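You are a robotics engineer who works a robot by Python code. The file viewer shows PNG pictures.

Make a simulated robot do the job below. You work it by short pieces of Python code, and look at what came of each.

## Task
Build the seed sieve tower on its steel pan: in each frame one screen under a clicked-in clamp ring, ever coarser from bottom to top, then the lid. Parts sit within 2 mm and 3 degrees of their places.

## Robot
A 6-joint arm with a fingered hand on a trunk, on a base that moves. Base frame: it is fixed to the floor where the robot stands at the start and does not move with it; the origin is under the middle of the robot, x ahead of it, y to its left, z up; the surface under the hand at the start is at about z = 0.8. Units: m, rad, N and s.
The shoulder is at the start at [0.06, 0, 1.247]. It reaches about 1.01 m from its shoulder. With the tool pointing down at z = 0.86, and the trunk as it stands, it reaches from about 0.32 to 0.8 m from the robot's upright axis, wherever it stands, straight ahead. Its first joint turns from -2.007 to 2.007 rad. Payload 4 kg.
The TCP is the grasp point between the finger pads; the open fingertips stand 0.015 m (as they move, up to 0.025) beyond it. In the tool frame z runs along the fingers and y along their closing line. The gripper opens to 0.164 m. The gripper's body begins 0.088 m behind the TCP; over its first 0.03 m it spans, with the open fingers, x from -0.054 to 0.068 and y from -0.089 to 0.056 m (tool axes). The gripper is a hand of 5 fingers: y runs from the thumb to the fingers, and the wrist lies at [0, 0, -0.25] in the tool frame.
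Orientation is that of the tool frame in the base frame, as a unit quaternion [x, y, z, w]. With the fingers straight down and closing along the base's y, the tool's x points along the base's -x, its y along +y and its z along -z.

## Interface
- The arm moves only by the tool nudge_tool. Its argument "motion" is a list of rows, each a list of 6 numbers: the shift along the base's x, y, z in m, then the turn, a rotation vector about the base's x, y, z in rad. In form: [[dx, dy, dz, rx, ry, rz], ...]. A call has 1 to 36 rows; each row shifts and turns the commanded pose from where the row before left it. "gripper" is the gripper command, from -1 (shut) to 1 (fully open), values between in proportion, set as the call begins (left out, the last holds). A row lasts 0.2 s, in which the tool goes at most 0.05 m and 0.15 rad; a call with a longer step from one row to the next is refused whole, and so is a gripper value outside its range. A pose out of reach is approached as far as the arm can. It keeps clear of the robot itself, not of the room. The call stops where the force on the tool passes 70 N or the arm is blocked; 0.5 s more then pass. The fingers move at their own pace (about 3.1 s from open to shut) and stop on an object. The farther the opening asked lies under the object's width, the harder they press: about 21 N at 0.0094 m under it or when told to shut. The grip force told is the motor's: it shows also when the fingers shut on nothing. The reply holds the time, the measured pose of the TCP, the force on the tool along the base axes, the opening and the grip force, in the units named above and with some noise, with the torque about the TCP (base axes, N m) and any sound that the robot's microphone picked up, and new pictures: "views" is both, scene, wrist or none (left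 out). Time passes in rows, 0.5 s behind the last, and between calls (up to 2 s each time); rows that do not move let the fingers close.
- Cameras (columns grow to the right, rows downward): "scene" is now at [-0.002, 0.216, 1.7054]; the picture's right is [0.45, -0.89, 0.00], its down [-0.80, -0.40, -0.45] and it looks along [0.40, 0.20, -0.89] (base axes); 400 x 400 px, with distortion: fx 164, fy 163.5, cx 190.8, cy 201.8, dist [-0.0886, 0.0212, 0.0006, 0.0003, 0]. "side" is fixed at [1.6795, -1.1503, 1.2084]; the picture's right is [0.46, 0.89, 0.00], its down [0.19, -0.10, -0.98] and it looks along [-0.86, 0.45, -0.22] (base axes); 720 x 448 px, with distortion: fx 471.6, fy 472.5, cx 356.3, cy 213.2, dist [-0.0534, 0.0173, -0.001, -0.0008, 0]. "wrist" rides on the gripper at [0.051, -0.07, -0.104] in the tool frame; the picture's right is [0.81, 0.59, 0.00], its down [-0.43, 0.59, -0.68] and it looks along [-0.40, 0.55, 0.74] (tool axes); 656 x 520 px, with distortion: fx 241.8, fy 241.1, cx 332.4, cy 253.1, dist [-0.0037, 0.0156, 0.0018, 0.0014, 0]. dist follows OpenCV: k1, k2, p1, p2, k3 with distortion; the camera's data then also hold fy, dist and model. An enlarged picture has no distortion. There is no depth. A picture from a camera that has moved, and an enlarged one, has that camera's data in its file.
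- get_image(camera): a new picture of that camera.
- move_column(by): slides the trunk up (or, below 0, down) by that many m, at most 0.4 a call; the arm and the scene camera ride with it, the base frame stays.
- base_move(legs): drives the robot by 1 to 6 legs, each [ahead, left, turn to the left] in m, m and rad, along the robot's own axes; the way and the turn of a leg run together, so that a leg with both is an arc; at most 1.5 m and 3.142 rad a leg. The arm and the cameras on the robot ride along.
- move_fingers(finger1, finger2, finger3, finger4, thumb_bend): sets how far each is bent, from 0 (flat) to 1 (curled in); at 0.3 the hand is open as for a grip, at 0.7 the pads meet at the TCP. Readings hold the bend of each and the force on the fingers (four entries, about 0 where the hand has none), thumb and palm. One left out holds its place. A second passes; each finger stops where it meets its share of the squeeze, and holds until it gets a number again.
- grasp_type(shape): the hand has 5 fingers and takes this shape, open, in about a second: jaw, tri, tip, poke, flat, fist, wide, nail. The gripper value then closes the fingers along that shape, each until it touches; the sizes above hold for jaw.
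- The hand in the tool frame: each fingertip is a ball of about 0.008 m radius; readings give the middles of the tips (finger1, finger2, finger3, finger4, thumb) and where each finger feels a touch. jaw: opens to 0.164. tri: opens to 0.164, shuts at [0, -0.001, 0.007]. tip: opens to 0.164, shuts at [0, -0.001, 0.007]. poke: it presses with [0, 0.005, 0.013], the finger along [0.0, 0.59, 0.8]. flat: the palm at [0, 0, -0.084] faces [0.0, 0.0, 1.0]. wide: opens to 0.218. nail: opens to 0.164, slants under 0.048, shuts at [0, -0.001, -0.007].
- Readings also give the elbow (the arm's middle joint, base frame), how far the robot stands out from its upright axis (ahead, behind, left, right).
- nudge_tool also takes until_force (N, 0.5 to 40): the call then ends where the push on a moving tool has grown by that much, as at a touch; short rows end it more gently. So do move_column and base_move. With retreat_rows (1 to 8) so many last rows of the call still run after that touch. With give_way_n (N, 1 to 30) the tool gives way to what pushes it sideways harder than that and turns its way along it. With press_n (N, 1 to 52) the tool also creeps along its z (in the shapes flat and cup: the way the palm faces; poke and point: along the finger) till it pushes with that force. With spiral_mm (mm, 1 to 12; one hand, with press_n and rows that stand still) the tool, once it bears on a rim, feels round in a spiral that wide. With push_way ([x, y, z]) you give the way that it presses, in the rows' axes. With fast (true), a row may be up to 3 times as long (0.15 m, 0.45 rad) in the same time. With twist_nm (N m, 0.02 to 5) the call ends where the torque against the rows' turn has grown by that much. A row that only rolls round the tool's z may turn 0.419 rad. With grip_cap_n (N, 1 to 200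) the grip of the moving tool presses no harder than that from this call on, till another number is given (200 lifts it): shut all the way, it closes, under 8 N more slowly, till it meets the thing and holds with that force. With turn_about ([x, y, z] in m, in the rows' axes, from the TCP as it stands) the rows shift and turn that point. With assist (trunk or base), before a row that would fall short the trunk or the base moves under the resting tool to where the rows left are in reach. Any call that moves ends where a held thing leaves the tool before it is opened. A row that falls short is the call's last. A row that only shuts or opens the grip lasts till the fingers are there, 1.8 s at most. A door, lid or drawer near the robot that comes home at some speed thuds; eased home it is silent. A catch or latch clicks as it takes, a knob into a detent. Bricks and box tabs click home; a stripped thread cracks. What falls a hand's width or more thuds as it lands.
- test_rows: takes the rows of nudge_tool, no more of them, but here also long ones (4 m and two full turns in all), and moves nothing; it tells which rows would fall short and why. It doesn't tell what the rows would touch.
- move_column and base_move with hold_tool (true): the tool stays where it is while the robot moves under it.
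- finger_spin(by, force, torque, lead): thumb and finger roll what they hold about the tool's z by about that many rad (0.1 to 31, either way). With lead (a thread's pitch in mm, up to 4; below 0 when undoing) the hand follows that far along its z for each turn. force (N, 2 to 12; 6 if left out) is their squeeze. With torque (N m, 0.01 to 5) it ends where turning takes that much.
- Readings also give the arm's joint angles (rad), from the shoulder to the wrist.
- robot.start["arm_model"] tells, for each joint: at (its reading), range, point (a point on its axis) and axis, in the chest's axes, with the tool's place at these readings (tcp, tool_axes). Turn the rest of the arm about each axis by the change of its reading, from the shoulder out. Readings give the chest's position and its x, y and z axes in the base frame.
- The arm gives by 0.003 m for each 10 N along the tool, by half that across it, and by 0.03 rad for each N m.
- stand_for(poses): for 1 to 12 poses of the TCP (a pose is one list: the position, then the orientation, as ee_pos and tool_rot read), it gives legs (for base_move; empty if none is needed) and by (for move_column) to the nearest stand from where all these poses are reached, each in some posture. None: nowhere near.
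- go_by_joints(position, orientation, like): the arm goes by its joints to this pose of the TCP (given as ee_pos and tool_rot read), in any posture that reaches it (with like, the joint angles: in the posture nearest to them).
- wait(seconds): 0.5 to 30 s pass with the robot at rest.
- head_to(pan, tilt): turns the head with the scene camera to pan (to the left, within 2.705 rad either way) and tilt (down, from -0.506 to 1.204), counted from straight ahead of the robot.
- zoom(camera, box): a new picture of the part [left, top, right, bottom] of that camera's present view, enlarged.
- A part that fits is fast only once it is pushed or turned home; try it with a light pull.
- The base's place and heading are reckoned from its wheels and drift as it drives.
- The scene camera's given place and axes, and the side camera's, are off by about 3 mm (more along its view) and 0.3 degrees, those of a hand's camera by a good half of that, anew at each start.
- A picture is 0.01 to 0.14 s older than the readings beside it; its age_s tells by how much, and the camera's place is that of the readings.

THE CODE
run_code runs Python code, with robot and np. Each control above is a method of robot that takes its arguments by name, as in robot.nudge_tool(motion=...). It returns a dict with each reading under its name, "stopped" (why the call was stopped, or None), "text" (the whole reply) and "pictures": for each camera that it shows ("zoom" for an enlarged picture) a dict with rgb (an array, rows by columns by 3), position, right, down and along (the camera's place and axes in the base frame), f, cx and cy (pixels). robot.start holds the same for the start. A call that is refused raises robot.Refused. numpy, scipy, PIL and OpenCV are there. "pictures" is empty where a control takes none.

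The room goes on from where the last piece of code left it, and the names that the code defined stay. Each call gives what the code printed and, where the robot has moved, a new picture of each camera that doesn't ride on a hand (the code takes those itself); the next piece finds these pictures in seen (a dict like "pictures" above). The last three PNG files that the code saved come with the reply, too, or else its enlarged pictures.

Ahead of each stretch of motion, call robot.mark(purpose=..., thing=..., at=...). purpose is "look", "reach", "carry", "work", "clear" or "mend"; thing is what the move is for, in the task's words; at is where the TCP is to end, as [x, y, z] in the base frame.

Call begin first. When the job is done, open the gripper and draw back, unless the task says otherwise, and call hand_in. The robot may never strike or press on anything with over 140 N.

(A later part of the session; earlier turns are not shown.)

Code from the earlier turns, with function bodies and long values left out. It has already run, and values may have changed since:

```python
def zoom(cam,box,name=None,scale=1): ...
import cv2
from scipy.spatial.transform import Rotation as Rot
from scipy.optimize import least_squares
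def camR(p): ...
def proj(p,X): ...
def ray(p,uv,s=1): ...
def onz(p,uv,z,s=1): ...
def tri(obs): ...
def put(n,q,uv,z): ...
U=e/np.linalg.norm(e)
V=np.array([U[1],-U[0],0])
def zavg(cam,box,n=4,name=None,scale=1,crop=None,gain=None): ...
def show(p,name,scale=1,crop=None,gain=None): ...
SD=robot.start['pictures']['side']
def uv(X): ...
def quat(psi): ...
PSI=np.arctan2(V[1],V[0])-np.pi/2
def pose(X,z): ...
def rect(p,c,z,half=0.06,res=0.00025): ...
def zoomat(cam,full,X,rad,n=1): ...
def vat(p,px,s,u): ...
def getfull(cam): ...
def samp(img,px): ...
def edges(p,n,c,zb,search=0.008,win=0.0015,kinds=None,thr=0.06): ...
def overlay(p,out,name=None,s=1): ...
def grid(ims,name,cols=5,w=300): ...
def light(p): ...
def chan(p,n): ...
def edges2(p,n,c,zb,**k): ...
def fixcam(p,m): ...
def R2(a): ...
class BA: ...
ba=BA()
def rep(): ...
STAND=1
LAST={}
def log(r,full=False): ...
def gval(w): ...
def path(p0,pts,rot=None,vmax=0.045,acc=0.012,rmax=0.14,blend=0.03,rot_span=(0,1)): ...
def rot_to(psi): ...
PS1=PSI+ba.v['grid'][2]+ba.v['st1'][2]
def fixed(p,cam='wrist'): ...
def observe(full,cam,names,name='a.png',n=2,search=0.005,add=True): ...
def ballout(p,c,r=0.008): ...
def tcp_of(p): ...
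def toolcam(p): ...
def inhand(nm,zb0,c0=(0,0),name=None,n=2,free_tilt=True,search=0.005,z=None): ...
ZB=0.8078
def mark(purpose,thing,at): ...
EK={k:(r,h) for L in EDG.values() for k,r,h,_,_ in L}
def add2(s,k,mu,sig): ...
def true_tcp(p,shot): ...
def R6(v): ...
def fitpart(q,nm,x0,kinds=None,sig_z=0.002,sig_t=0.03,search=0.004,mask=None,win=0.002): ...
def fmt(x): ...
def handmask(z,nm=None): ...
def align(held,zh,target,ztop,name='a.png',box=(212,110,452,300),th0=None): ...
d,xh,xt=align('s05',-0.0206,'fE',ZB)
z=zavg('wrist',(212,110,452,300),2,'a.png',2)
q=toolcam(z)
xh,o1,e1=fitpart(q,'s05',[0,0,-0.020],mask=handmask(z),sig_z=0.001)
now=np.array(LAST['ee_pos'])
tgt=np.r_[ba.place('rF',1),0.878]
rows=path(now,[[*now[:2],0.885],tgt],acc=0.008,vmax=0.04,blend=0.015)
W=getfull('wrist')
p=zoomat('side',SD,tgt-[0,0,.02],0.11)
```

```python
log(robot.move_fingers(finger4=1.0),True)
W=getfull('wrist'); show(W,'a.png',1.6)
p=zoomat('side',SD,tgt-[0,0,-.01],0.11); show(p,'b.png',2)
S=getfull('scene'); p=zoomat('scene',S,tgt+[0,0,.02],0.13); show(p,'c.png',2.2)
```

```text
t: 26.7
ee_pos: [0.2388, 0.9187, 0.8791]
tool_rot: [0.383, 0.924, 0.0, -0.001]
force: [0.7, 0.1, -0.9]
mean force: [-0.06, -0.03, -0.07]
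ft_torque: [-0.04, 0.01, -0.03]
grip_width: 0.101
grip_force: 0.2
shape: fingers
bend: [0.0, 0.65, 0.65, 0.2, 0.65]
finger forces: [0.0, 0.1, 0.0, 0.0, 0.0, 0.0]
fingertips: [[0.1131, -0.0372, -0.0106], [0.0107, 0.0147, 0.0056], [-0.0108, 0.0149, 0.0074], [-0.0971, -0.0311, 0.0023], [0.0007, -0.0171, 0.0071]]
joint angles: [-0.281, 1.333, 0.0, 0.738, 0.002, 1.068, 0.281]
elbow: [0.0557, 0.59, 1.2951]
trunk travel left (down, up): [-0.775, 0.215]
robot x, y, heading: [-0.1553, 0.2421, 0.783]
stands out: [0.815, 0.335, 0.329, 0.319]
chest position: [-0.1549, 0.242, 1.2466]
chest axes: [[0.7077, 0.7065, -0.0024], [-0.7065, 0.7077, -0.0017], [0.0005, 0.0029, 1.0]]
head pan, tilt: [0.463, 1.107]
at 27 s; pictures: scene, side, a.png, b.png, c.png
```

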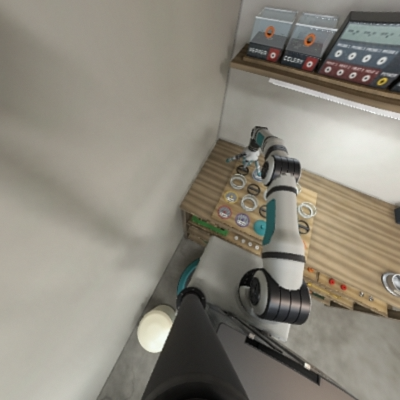

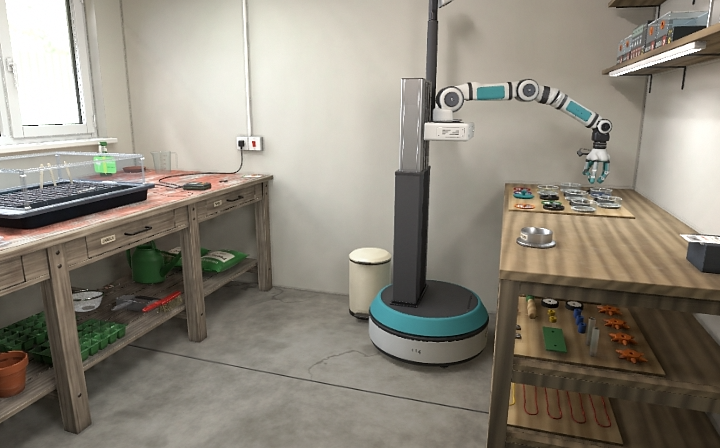

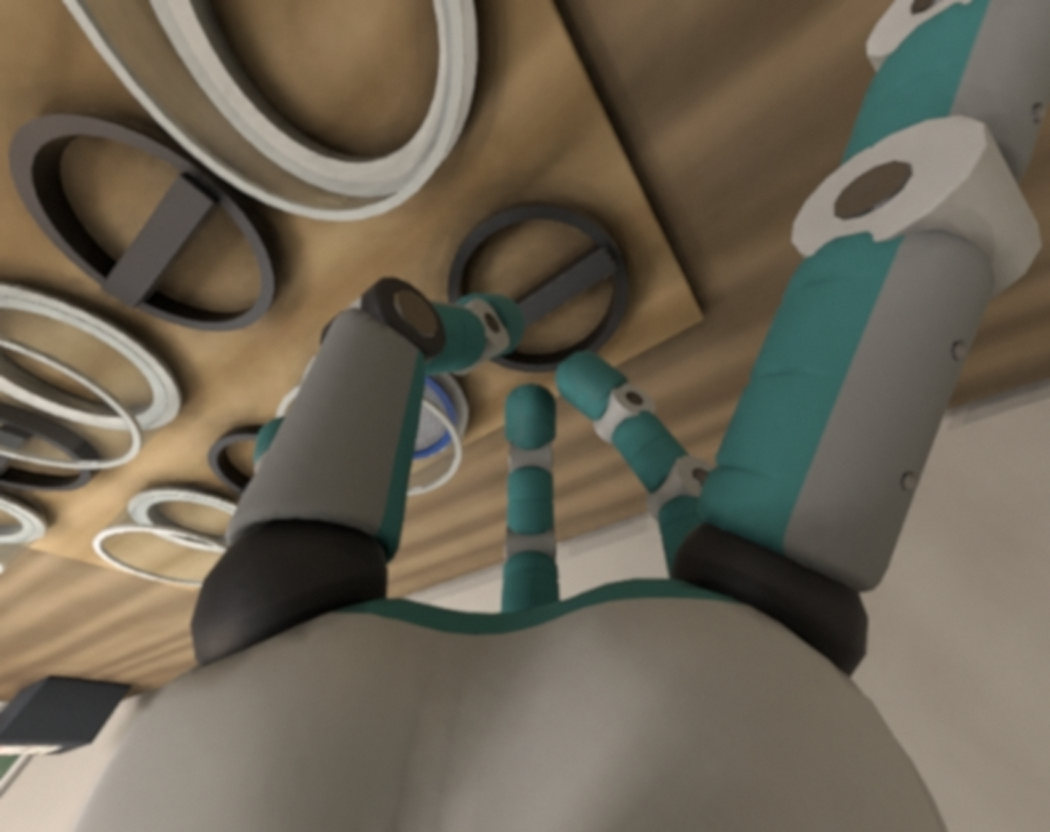

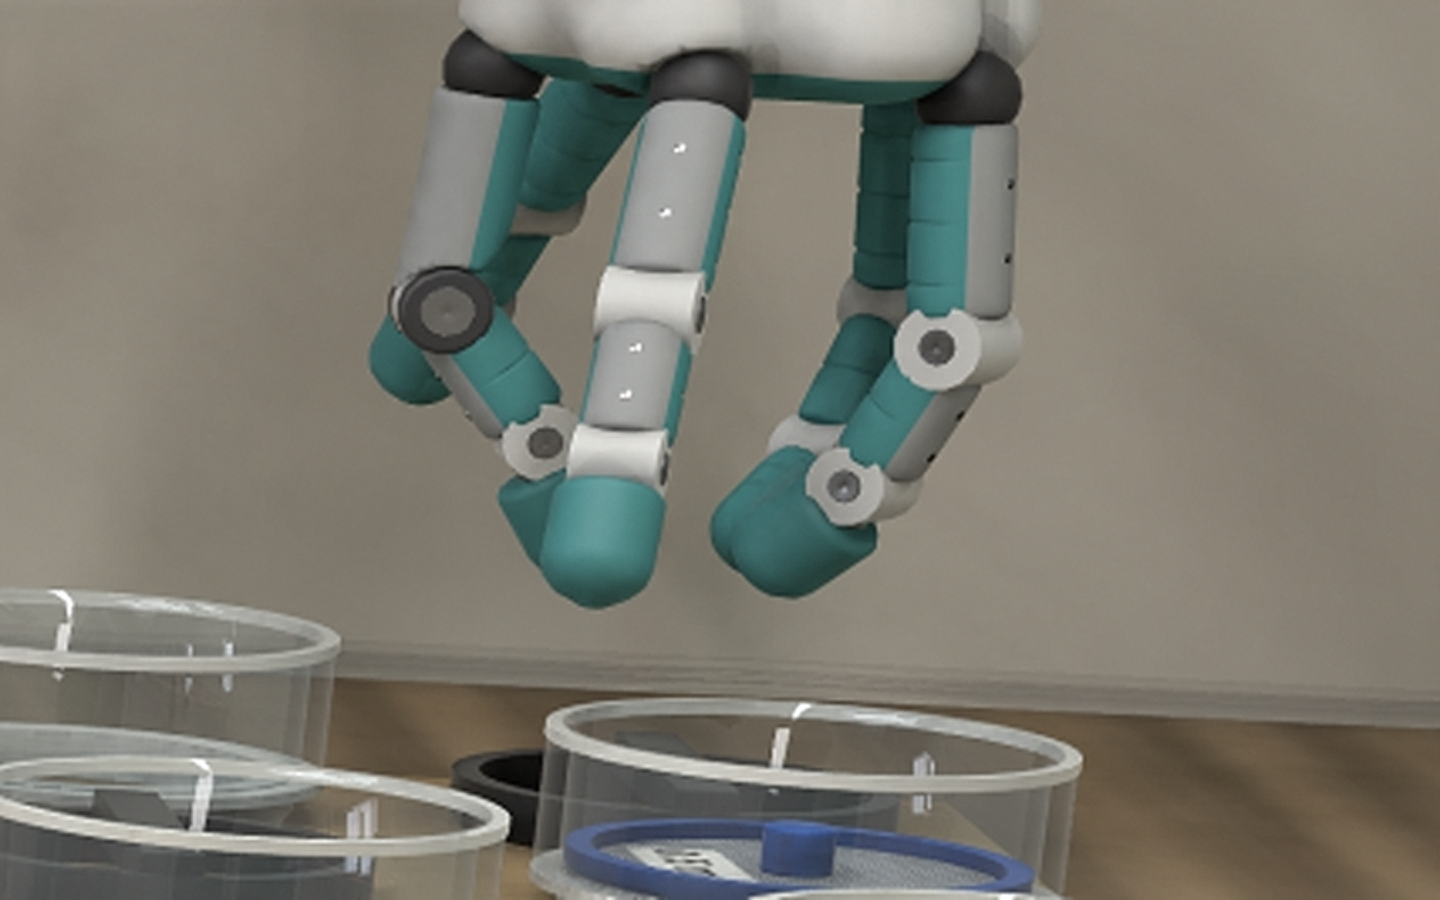

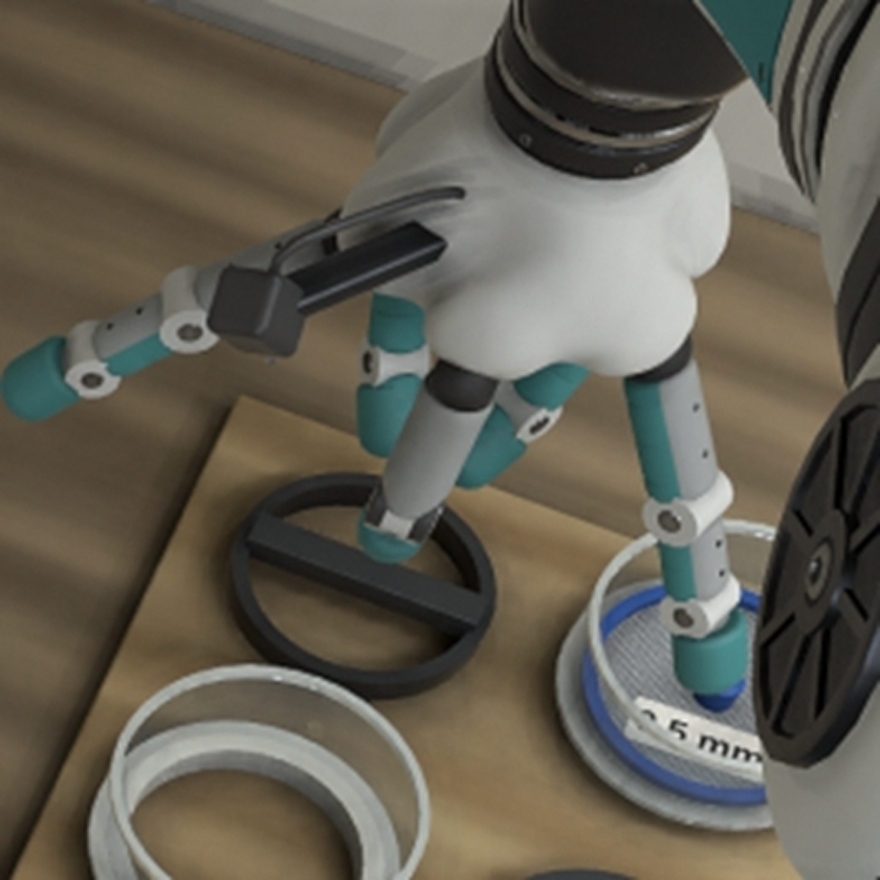

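```python
log(robot.wait(seconds=3),True)
W=getfull('wrist'); show(W,'a.png',1.6)
p=zoomat('side',SD,tgt-[0,0,-.01],0.11); show(p,'b.png',2)
S=getfull('scene'); p=zoomat('scene',S,tgt+[0,0,.02],0.13); show(p,'c.png',2.2)
```

```text
t: 29.7
ee_pos: [0.2388, 0.9187, 0.8791]
tool_rot: [0.383, 0.924, 0.0, -0.001]
force: [0.1, -0.5, -0.4]
mean force: [0.05, 0.07, -0.07]
ft_torque: [0.03, -0.03, 0.01]
grip_width: 0.101
grip_force: 0.0
shape: fingers
bend: [0.0, 0.65, 0.65, 0.52, 0.65]
finger forces: [0.0, 0.0, 0.0, 0.0, 0.0, 0.0]
fingertips: [[0.1131, -0.0372, -0.0106], [0.0107, 0.0147, 0.0056], [-0.0108, 0.0149, 0.0074], [-0.0367, -0.0124, 0.0157], [0.0007, -0.0171, 0.0071]]
joint angles: [-0.281, 1.335, 0.0, 0.738, 0.002, 1.068, 0.281]
elbow: [0.0557, 0.59, 1.2951]
trunk travel left (down, up): [-0.775, 0.215]
robot x, y, heading: [-0.1553, 0.2421, 0.783]
stands out: [0.815, 0.335, 0.329, 0.319]
chest position: [-0.1549, 0.242, 1.2466]
chest axes: [[0.7077, 0.7065, -0.0024], [-0.7065, 0.7077, -0.0017], [0.0005, 0.0029, 1.0]]
head pan, tilt: [0.463, 1.107]
at 30 s; pictures: scene, side, a.png, b.png, c.png
```

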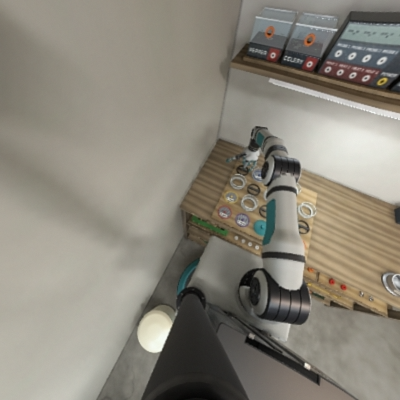

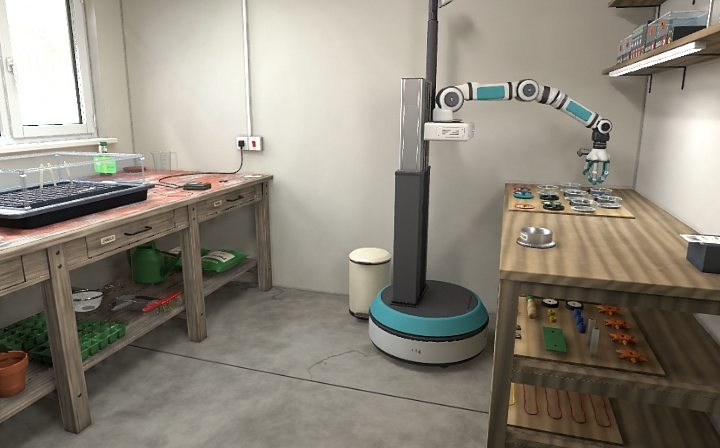

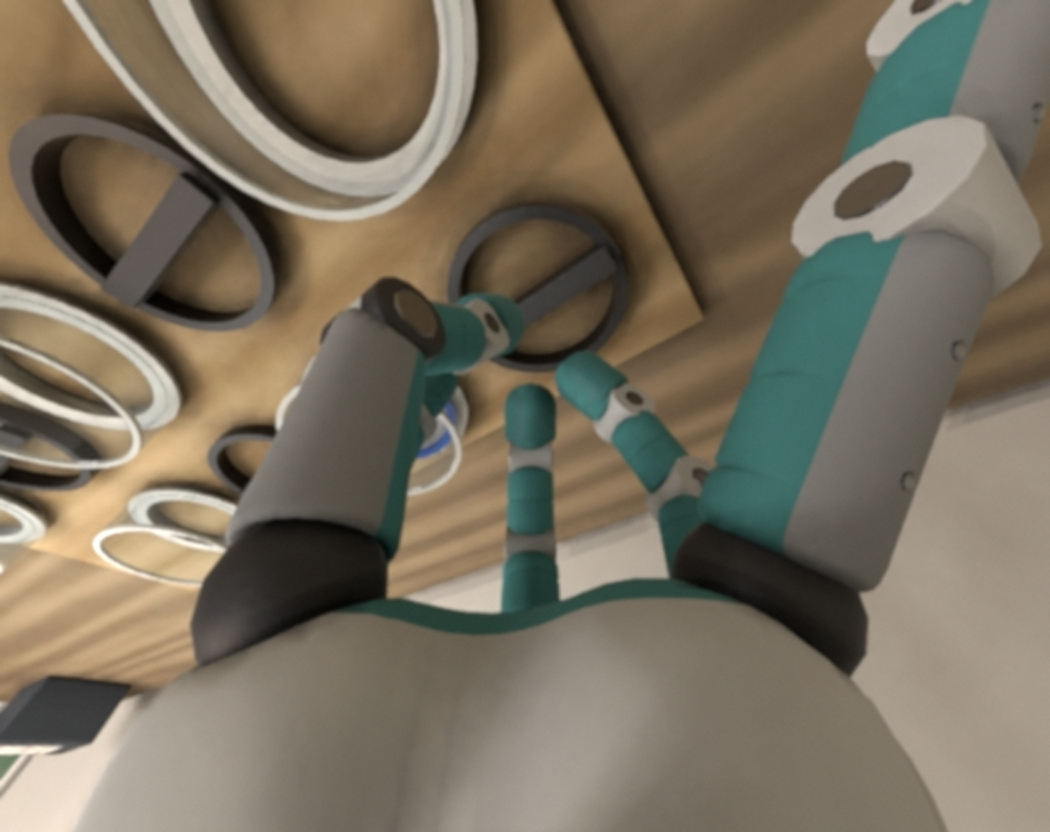

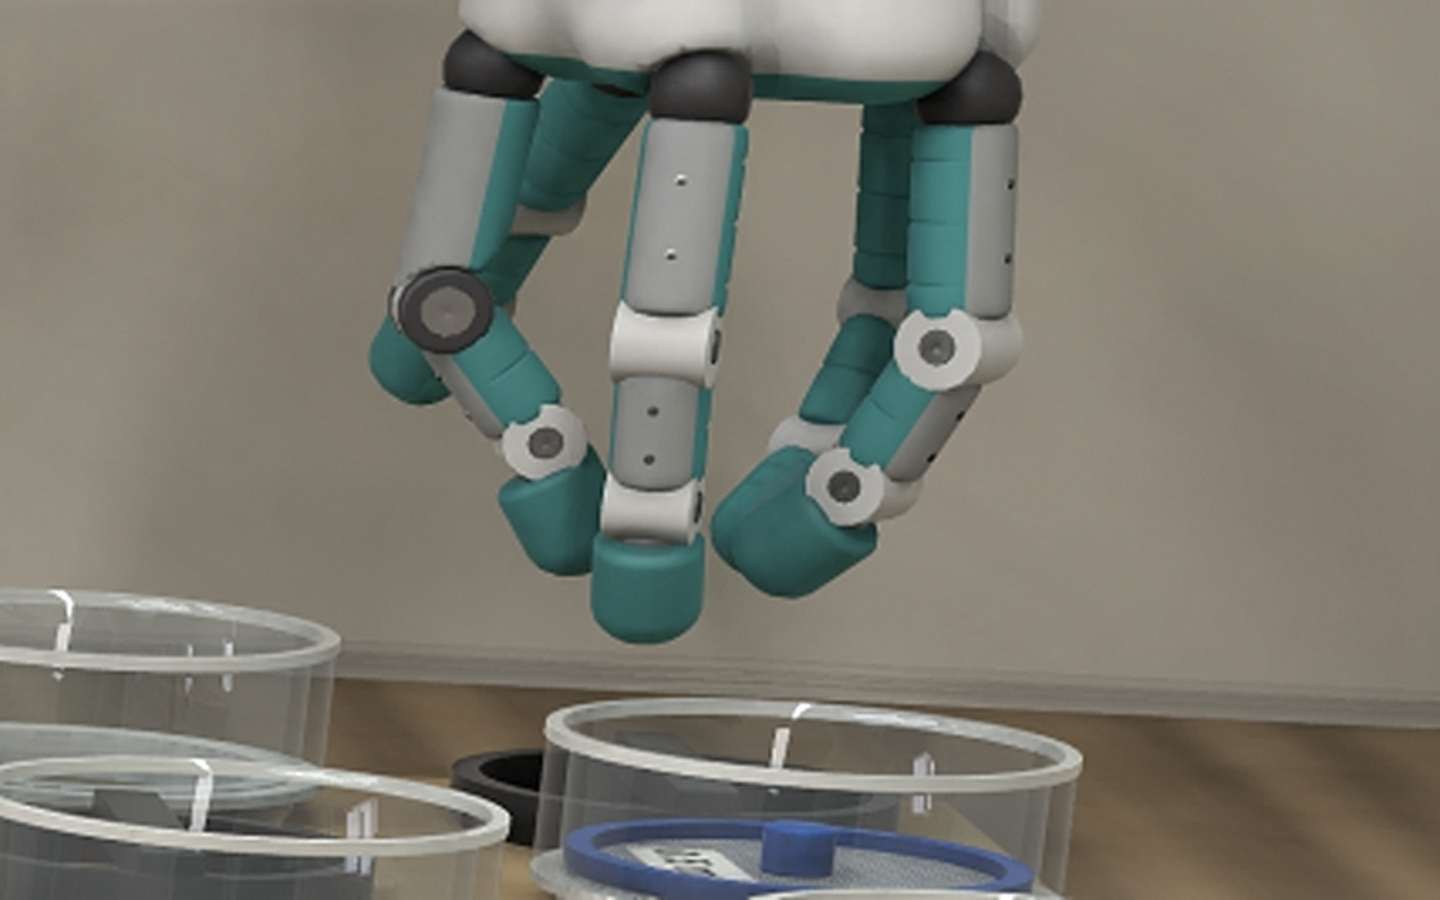

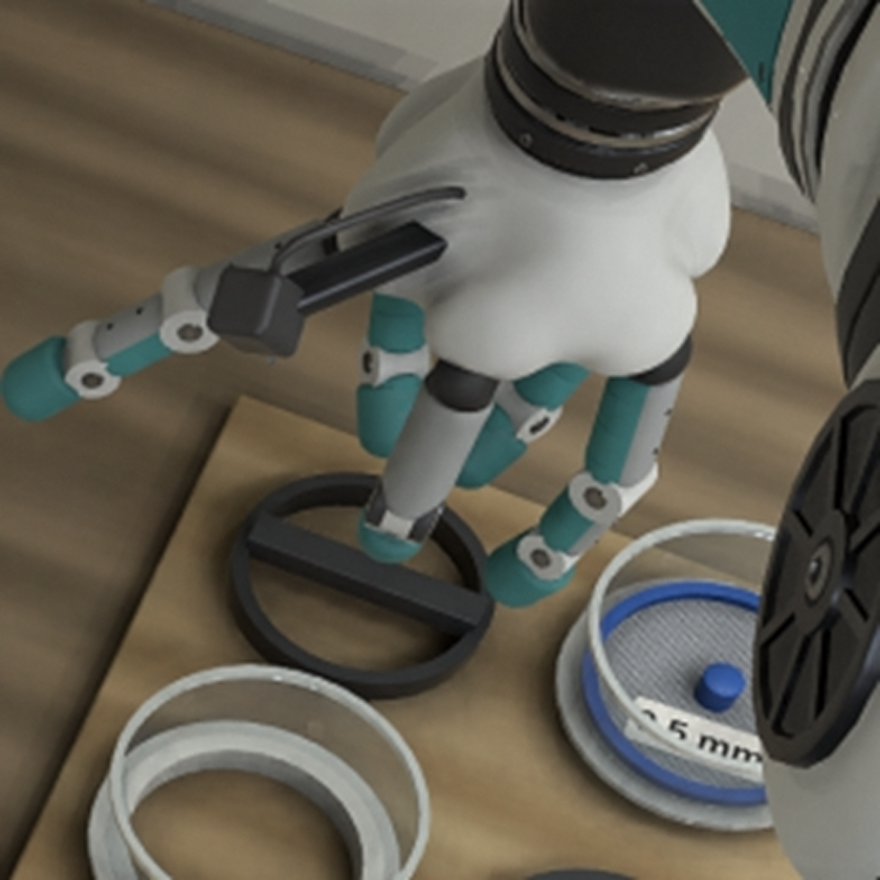

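```python
for i in range(3):
    r=robot.wait(seconds=1.5); LAST.update(r); print(r['t'],r['bend'],r['fingertips'][3],r['finger forces'])
    if r['bend'][3]>0.97 or r['finger forces'][3]>0.8: break
print(r['text'])
W=getfull('wrist'); show(W,'a.png',1.6)
p=zoomat('side',SD,tgt-[0,0,-.01],0.11); show(p,'b.png',2)
S=getfull('scene'); p=zoomat('scene',S,tgt+[0,0,.02],0.13); show(p,'c.png',2.2)
```

```text
31.2 [0.0, 0.65, 0.65, 0.7, 0.65] [-0.0086, -0.0034, 0.006] [0.1, 0.1, 0.1, 0.0, 0.0, 0.1]
32.7 [0.0, 0.65, 0.65, 0.83, 0.65] [0.0134, 0.0049, -0.0127] [0.0, 0.0, 0.1, 0.0, 0.0, 0.0]
34.2 [0.0, 0.65, 0.65, 0.89, 0.65] [0.0204, 0.0061, -0.0244] [0.1, 0.0, 0.0, 0.0, 0.0, 0.1]
t: 34.2
ee_pos: [0.2388, 0.9186, 0.879]
tool_rot: [0.383, 0.924, 0.0, -0.001]
force: [-0.7, -0.1, 0.1]
mean force: [0.02, 0.06, 0.1]
ft_torque: [-0.01, -0.01, 0.0]
grip_width: 0.101
grip_force: 0.0
shape: fingers
bend: [0.0, 0.65, 0.65, 0.89, 0.65]
finger forces: [0.1, 0.0, 0.0, 0.0, 0.0, 0.1]
fingertips: [[0.1131, -0.0372, -0.0106], [0.011, 0.0141, 0.0071], [-0.0108, 0.0149, 0.0074], [0.0204, 0.0061, -0.0244], [0.0007, -0.0171, 0.0071]]
joint angles: [-0.281, 1.335, 0.0, 0.738, 0.002, 1.068, 0.281]
elbow: [0.0557, 0.59, 1.2951]
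trunk travel left (down, up): [-0.775, 0.215]
robot x, y, heading: [-0.1553, 0.2421, 0.783]
stands out: [0.815, 0.335, 0.329, 0.319]
chest position: [-0.1549, 0.242, 1.2466]
chest axes: [[0.7077, 0.7065, -0.0024], [-0.7065, 0.7077, -0.0017], [0.0005, 0.0029, 1.0]]
head pan, tilt: [0.463, 1.107]
at 34 s; pictures: scene, side, a.png, b.png, c.png
```

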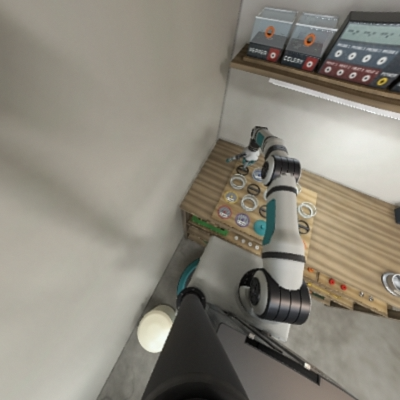

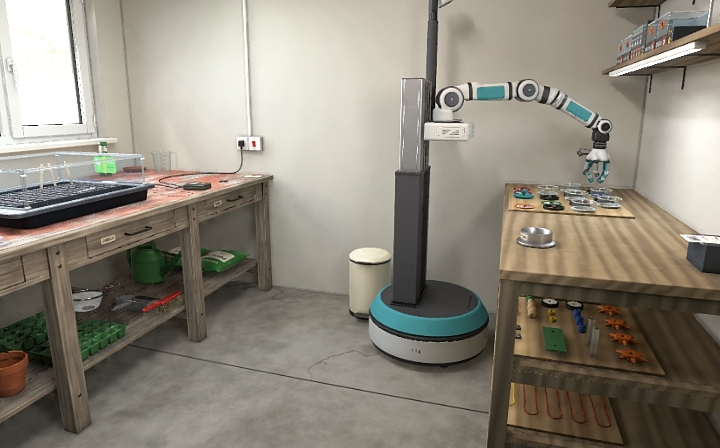

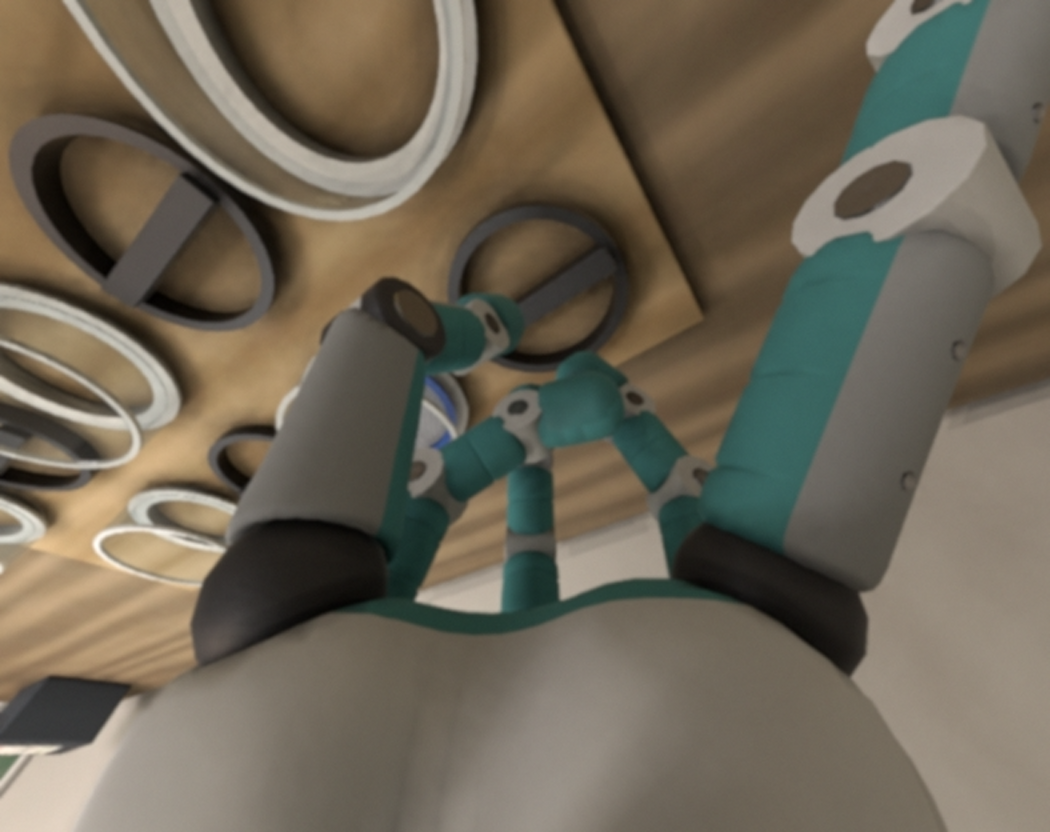

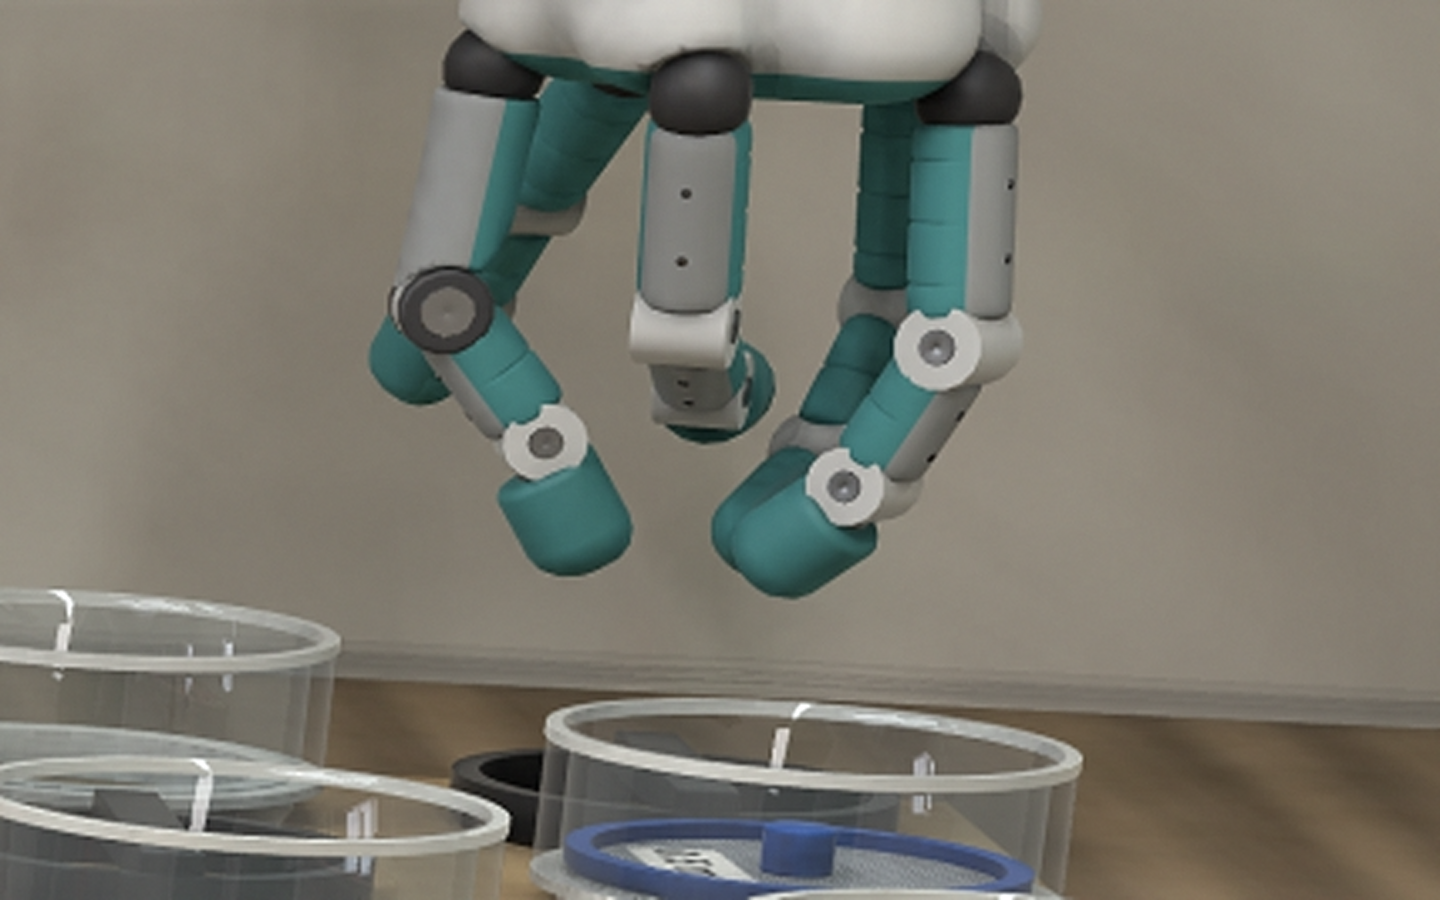

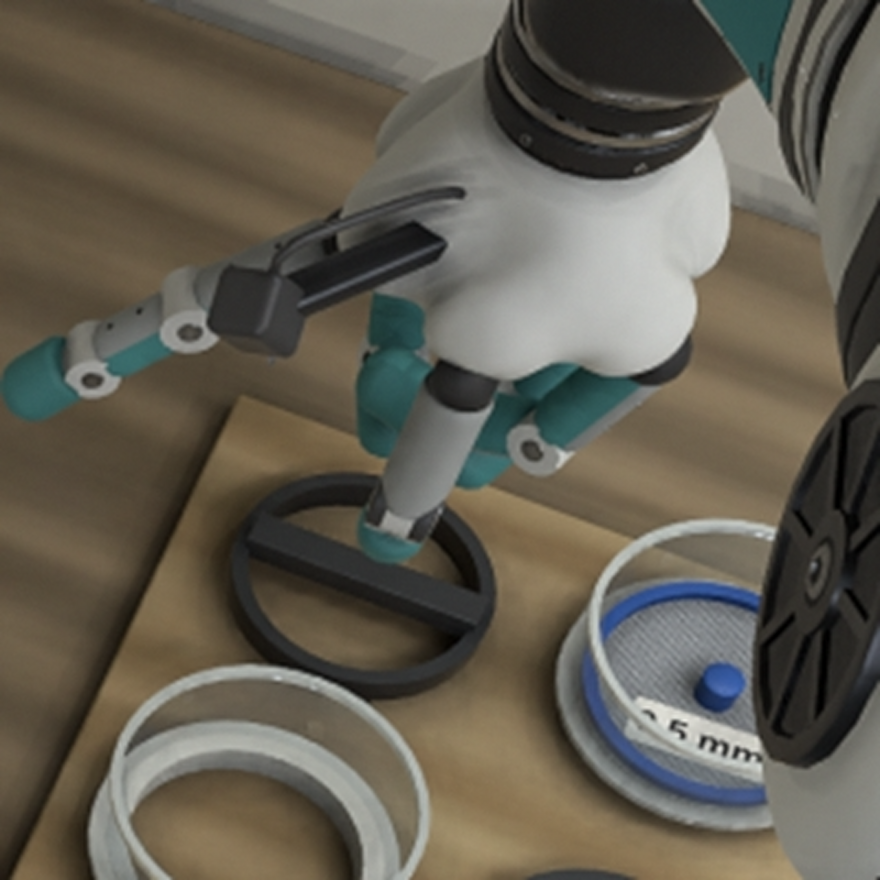

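```python
log(robot.move_fingers(finger2=0.63,finger3=0.63,thumb_bend=0.635),True)
def locate(nm,zb,name='a.png',guess=None,kinds=None,sig_z=0.001,rad=0.052,search=0.005,verbose=True):
    """a resting part, relative to the TCP"""
    W=getfull('wrist'); T=np.array(LAST['ee_pos'])
    c0=ba.place(nm,STAND) if guess is None else np.array(guess[:2])
    z=zoomat('wrist',W,[*c0,zb+(0.025 if nm[0] in 'fp' else 0.005)],rad+(0.01 if nm[0] in 'fp' else 0),2); q=toolcam(z)
    # the tool's real yaw against the nominal one
    dy=PS_NOW-PSI; Rz=Rot.from_rotvec([0,0,dy]).as_matrix()
    for k in('position','right','down','along'): q[k]=Rz@q[k]
    x,o,e=fitpart(q,nm,[*(c0-T[:2]),zb-T[2]],sig_z=sig_z,sig_t=0.002,mask=handmask(z,nm),kinds=kinds,search=search)
    if name: overlay(z,o,name,1.6)
    if verbose: print(nm,'from TCP',fmt(x),round(e,2),[(k,len(p_)) for k,p_ in o],'| against plan uv',np.round(1000*np.array([(T[:2]+x[:2]-c0)@U[:2],(T[:2]+x[:2]-c0)@V[:2]]),1))
    return x
PS_NOW=PS1
xr=locate('rF',ZB)
xd=locate('rD',ZB,'b.png')
```

```text
t: 35.4
ee_pos: [0.2388, 0.9187, 0.879]
tool_rot: [0.383, 0.924, 0.0, -0.001]
force: [0.6, 0.6, 0.2]
mean force: [-0.12, -0.13, -0.19]
ft_torque: [0.02, 0.02, 0.01]
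grip_width: 0.1005
grip_force: 0.0
shape: fingers
bend: [0.0, 0.63, 0.63, 0.93, 0.63]
finger forces: [0.0, 0.0, 0.0, 0.0, 0.0, 0.1]
fingertips: [[0.1131, -0.0372, -0.0106], [0.0131, 0.0182, 0.006], [-0.0129, 0.0182, 0.0059], [0.0215, 0.0072, -0.0321], [0.0003, -0.0224, 0.0072]]
joint angles: [-0.281, 1.335, 0.0, 0.738, 0.002, 1.068, 0.281]
elbow: [0.0557, 0.59, 1.2951]
trunk travel left (down, up): [-0.775, 0.215]
robot x, y, heading: [-0.1553, 0.2421, 0.783]
stands out: [0.818, 0.335, 0.329, 0.319]
chest position: [-0.1549, 0.242, 1.2466]
chest axes: [[0.7077, 0.7065, -0.0024], [-0.7065, 0.7077, -0.0017], [0.0005, 0.0029, 1.0]]
head pan, tilt: [0.463, 1.107]
rF from TCP u,v,z mm [  1.2   2.4 -71.1] tilt deg [-0. -0.] 0.22 [('ro', 53), ('ri', 30), ('rib', 37)] | against plan uv [0.6 1.3]
rD from TCP u,v,z mm [-112.4 -109.5  -71.5] tilt deg [-0.  -0.1] 0.35 [('ro', 68), ('ri', 32), ('rib', 39)] | against plan uv [0.1 1.6]
at 35 s; pictures: scene, side, a.png, b.png
```

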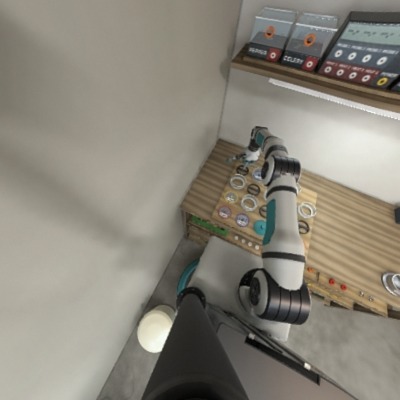

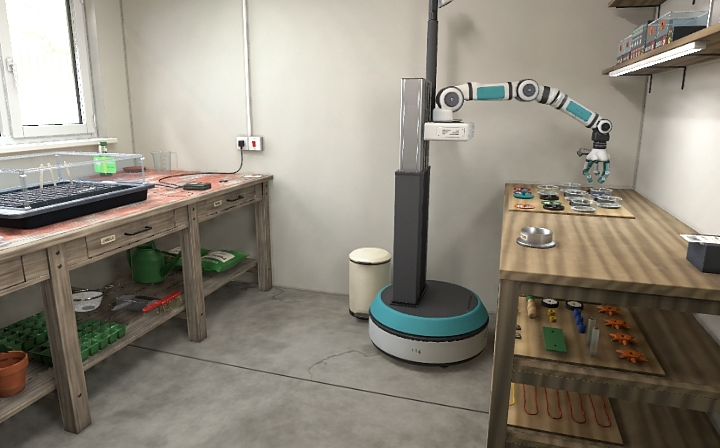

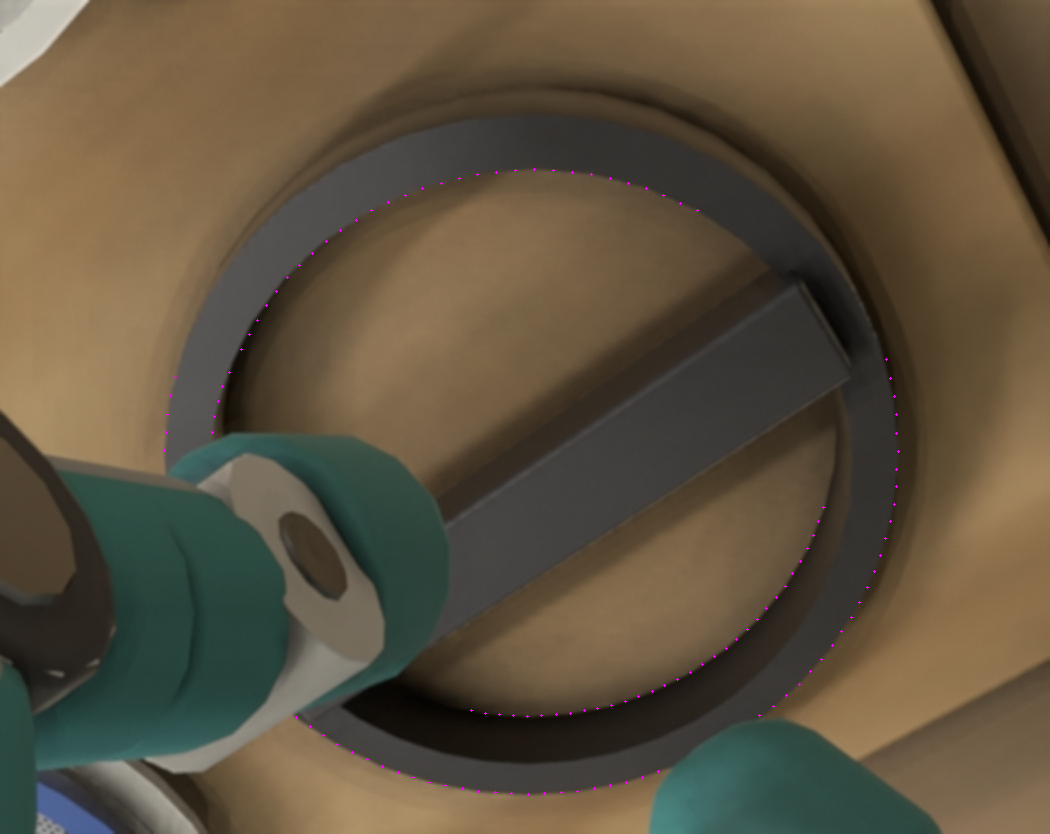

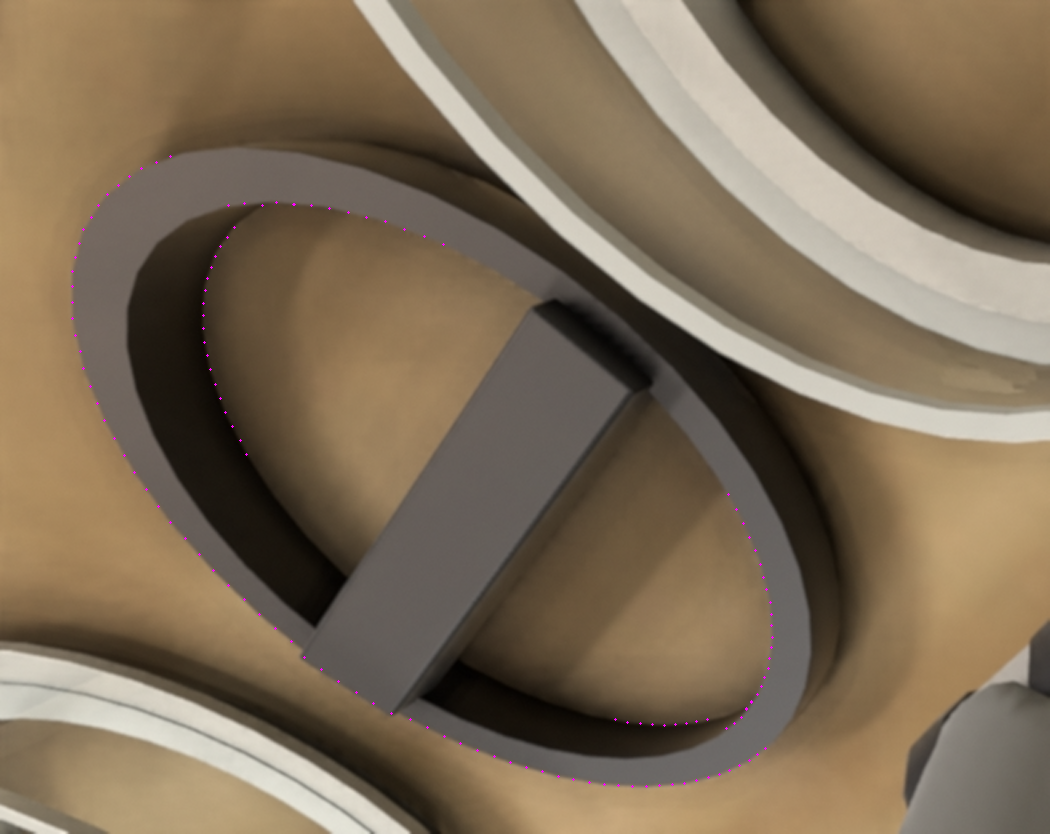

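```python
def descend_rows(dxy,dz,step=0.005,last=0.0):
    n=max(2,int(np.ceil(abs(dz)/step))); rows=[]
    for i in range(n):
        f=[0.5,0.5][i] if i<2 else 0
        rows.append(R6([dxy[0]*f,dxy[1]*f,dz/n]))
    return rows+[R6([0,0,-0.002])]*int(round(last/0.002))
d=xr[:2]-(-0.0005*U-0.0015*V)[:2]
rows=descend_rows(d,xr[2]+0.0185)
print(robot.test_rows(motion=rows)['text'])
log(robot.nudge_tool(motion=rows,until_force=3),True)
z=zavg('wrist',(212,110,452,300),2); q=toolcam(z)
xh,o1,e1=fitpart(q,'rF',[0,0,-0.0185],mask=handmask(z),sig_z=0.002,sig_t=0.002); print(fmt(xh),e1); overlay(z,o1,'a.png',2)
S=getfull('scene'); p=zoomat('scene',S,np.array(LAST['ee_pos']),0.10); show(p,'b.png',2.2)
```

```text
every row is in reach
fingertips at the last pose, as now bent (base frame): [[0.135, 0.977, 0.837], [0.244, 0.945, 0.82], [0.263, 0.927, 0.82], [0.231, 0.943, 0.858], [0.225, 0.908, 0.819]]
t: 38.0
ee_pos: [0.2403, 0.923, 0.826]
tool_rot: [0.383, 0.924, 0.0, -0.001]
force: [-1.1, -0.2, -0.2]
ft_torque: [-0.05, 0.01, 0.01]
grip_width: 0.1005
grip_force: 0.1
shape: fingers
bend: [0.0, 0.63, 0.63, 1.0, 0.63]
finger forces: [0.1, 0.1, 0.0, 0.0, 0.0, 0.1]
fingertips: [[0.1131, -0.0372, -0.0106], [0.0131, 0.0182, 0.006], [-0.0129, 0.0182, 0.0059], [0.0203, 0.0073, -0.0463], [0.0003, -0.0224, 0.0072]]
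joint angles: [-0.281, 1.506, 0.0, 0.545, 0.002, 1.089, 0.283]
elbow: [0.0568, 0.5934, 1.2305]
joints allow a turn about the tool's z of: [2.618, -3.142]
trunk travel left (down, up): [-0.775, 0.215]
robot x, y, heading: [-0.1553, 0.2421, 0.781]
stands out: [0.823, 0.335, 0.331, 0.319]
chest position: [-0.1549, 0.242, 1.2466]
chest axes: [[0.7077, 0.7065, -0.0024], [-0.7065, 0.7077, -0.0017], [0.0005, 0.0029, 1.0]]
head pan, tilt: [0.463, 1.107]
u,v,z mm [ -1.   -3.1 -18.8] tilt deg [ 0. -0.] 0.27646978763479213
at 38 s; pictures: scene, side, a.png, b.png
```

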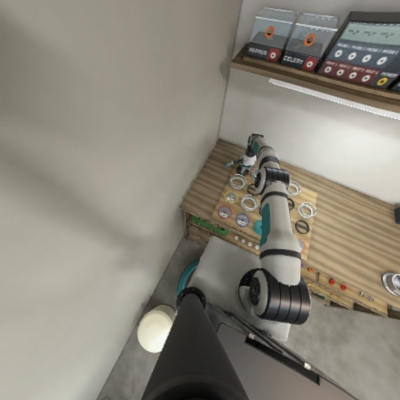

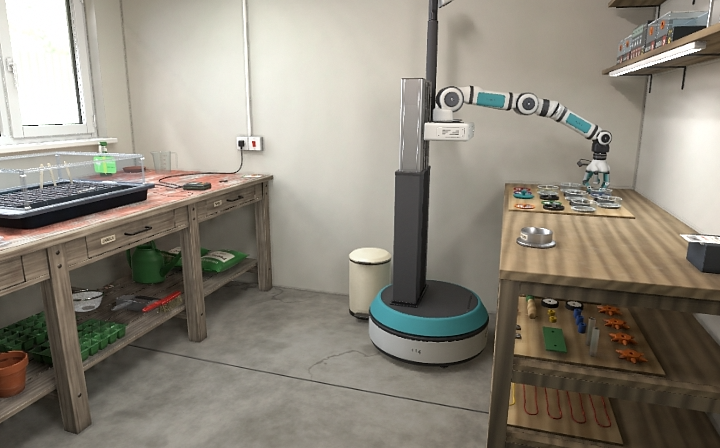

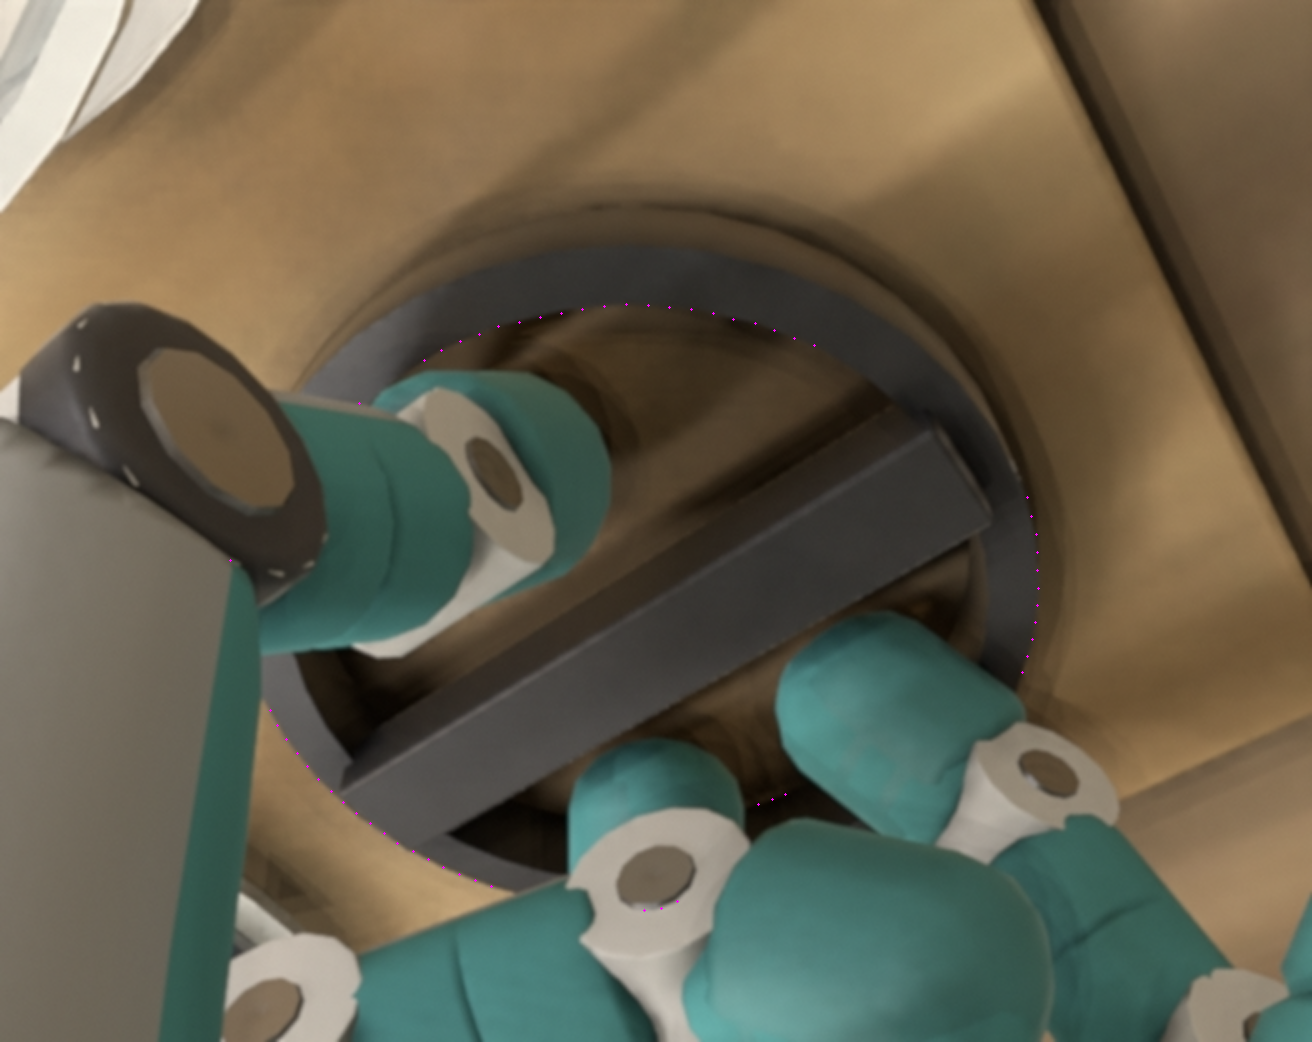

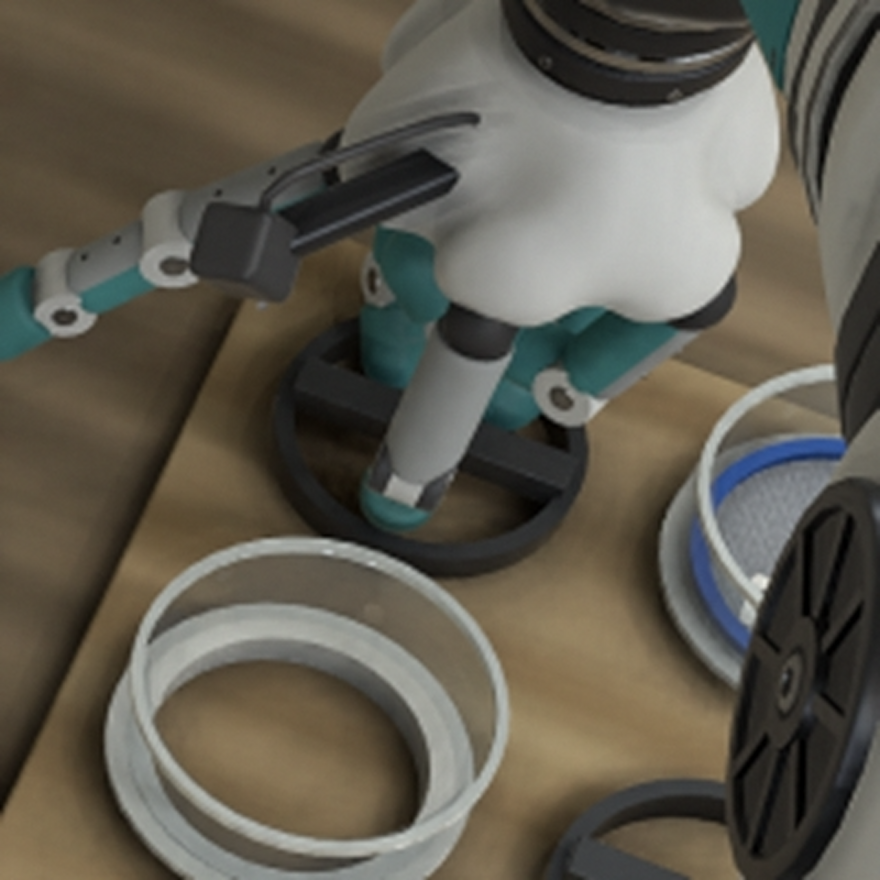

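```python
def atv(q,px,s,v): 
    d=ray(q,[px],s)[0]; t=(v-q['position']@V)/(d@V); return uv(q['position']+t*d)[0]
print('bar top edge',atv(q,(800,510),2,xh[:2]@V[:2]-0.006),'bottom edge',atv(q,(790,476),2,xh[:2]@V[:2]-0.006))
log(robot.move_fingers(finger2=0.74,finger3=0.74,thumb_bend=0.74),True)
z=zavg('wrist',(212,110,452,300),2); q=toolcam(z)
xh,o1,e1=fitpart(q,'rF',[0,0,-0.0185],mask=handmask(z),sig_z=0.002,sig_t=0.02); print(fmt(xh),e1); overlay(z,o1,'a.png',2)
```

```text
bar top edge [ 0.0227 -0.0091 -0.0043] bottom edge [ 0.0222 -0.0091 -0.0111]
t: 39.3
ee_pos: [0.2406, 0.9239, 0.828]
tool_rot: [0.383, 0.924, 0.0, -0.001]
force: [-0.4, -0.4, 1.5]
mean force: [-0.09, -0.23, 0.12]
ft_torque: [-0.03, -0.01, -0.02]
grip_width: 0.1026
grip_force: 3.7
shape: fingers
bend: [0.0, 0.65, 0.65, 1.0, 0.69]
finger forces: [0.0, 1.6, 1.6, 0.0, 3.8, 0.1]
fingertips: [[0.1131, -0.0372, -0.0106], [0.009, 0.0143, 0.0078], [-0.0105, 0.0138, 0.0078], [0.0202, 0.0055, -0.0464], [-0.0004, -0.0109, 0.0066]]
touch: [-, [0.0082, 0.0066, 0.0084], [-0.0101, 0.0072, 0.0079], -, [-0.0003, -0.0049, 0.0072]]
joint angles: [-0.281, 1.504, 0.0, 0.546, 0.002, 1.089, 0.283]
elbow: [0.0583, 0.5921, 1.2306]
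trunk travel left (down, up): [-0.775, 0.215]
robot x, y, heading: [-0.1553, 0.2421, 0.783]
stands out: [0.821, 0.335, 0.331, 0.319]
chest position: [-0.155, 0.2419, 1.2466]
chest axes: [[0.7077, 0.7065, -0.0023], [-0.7065, 0.7077, -0.0017], [0.0004, 0.0028, 1.0]]
head pan, tilt: [0.463, 1.107]
u,v,z mm [ -1.    0.3 -19.6] tilt deg [ 0.1 -0.2] 0.22176472518620205
at 39 s; pictures: scene, side, a.png
```

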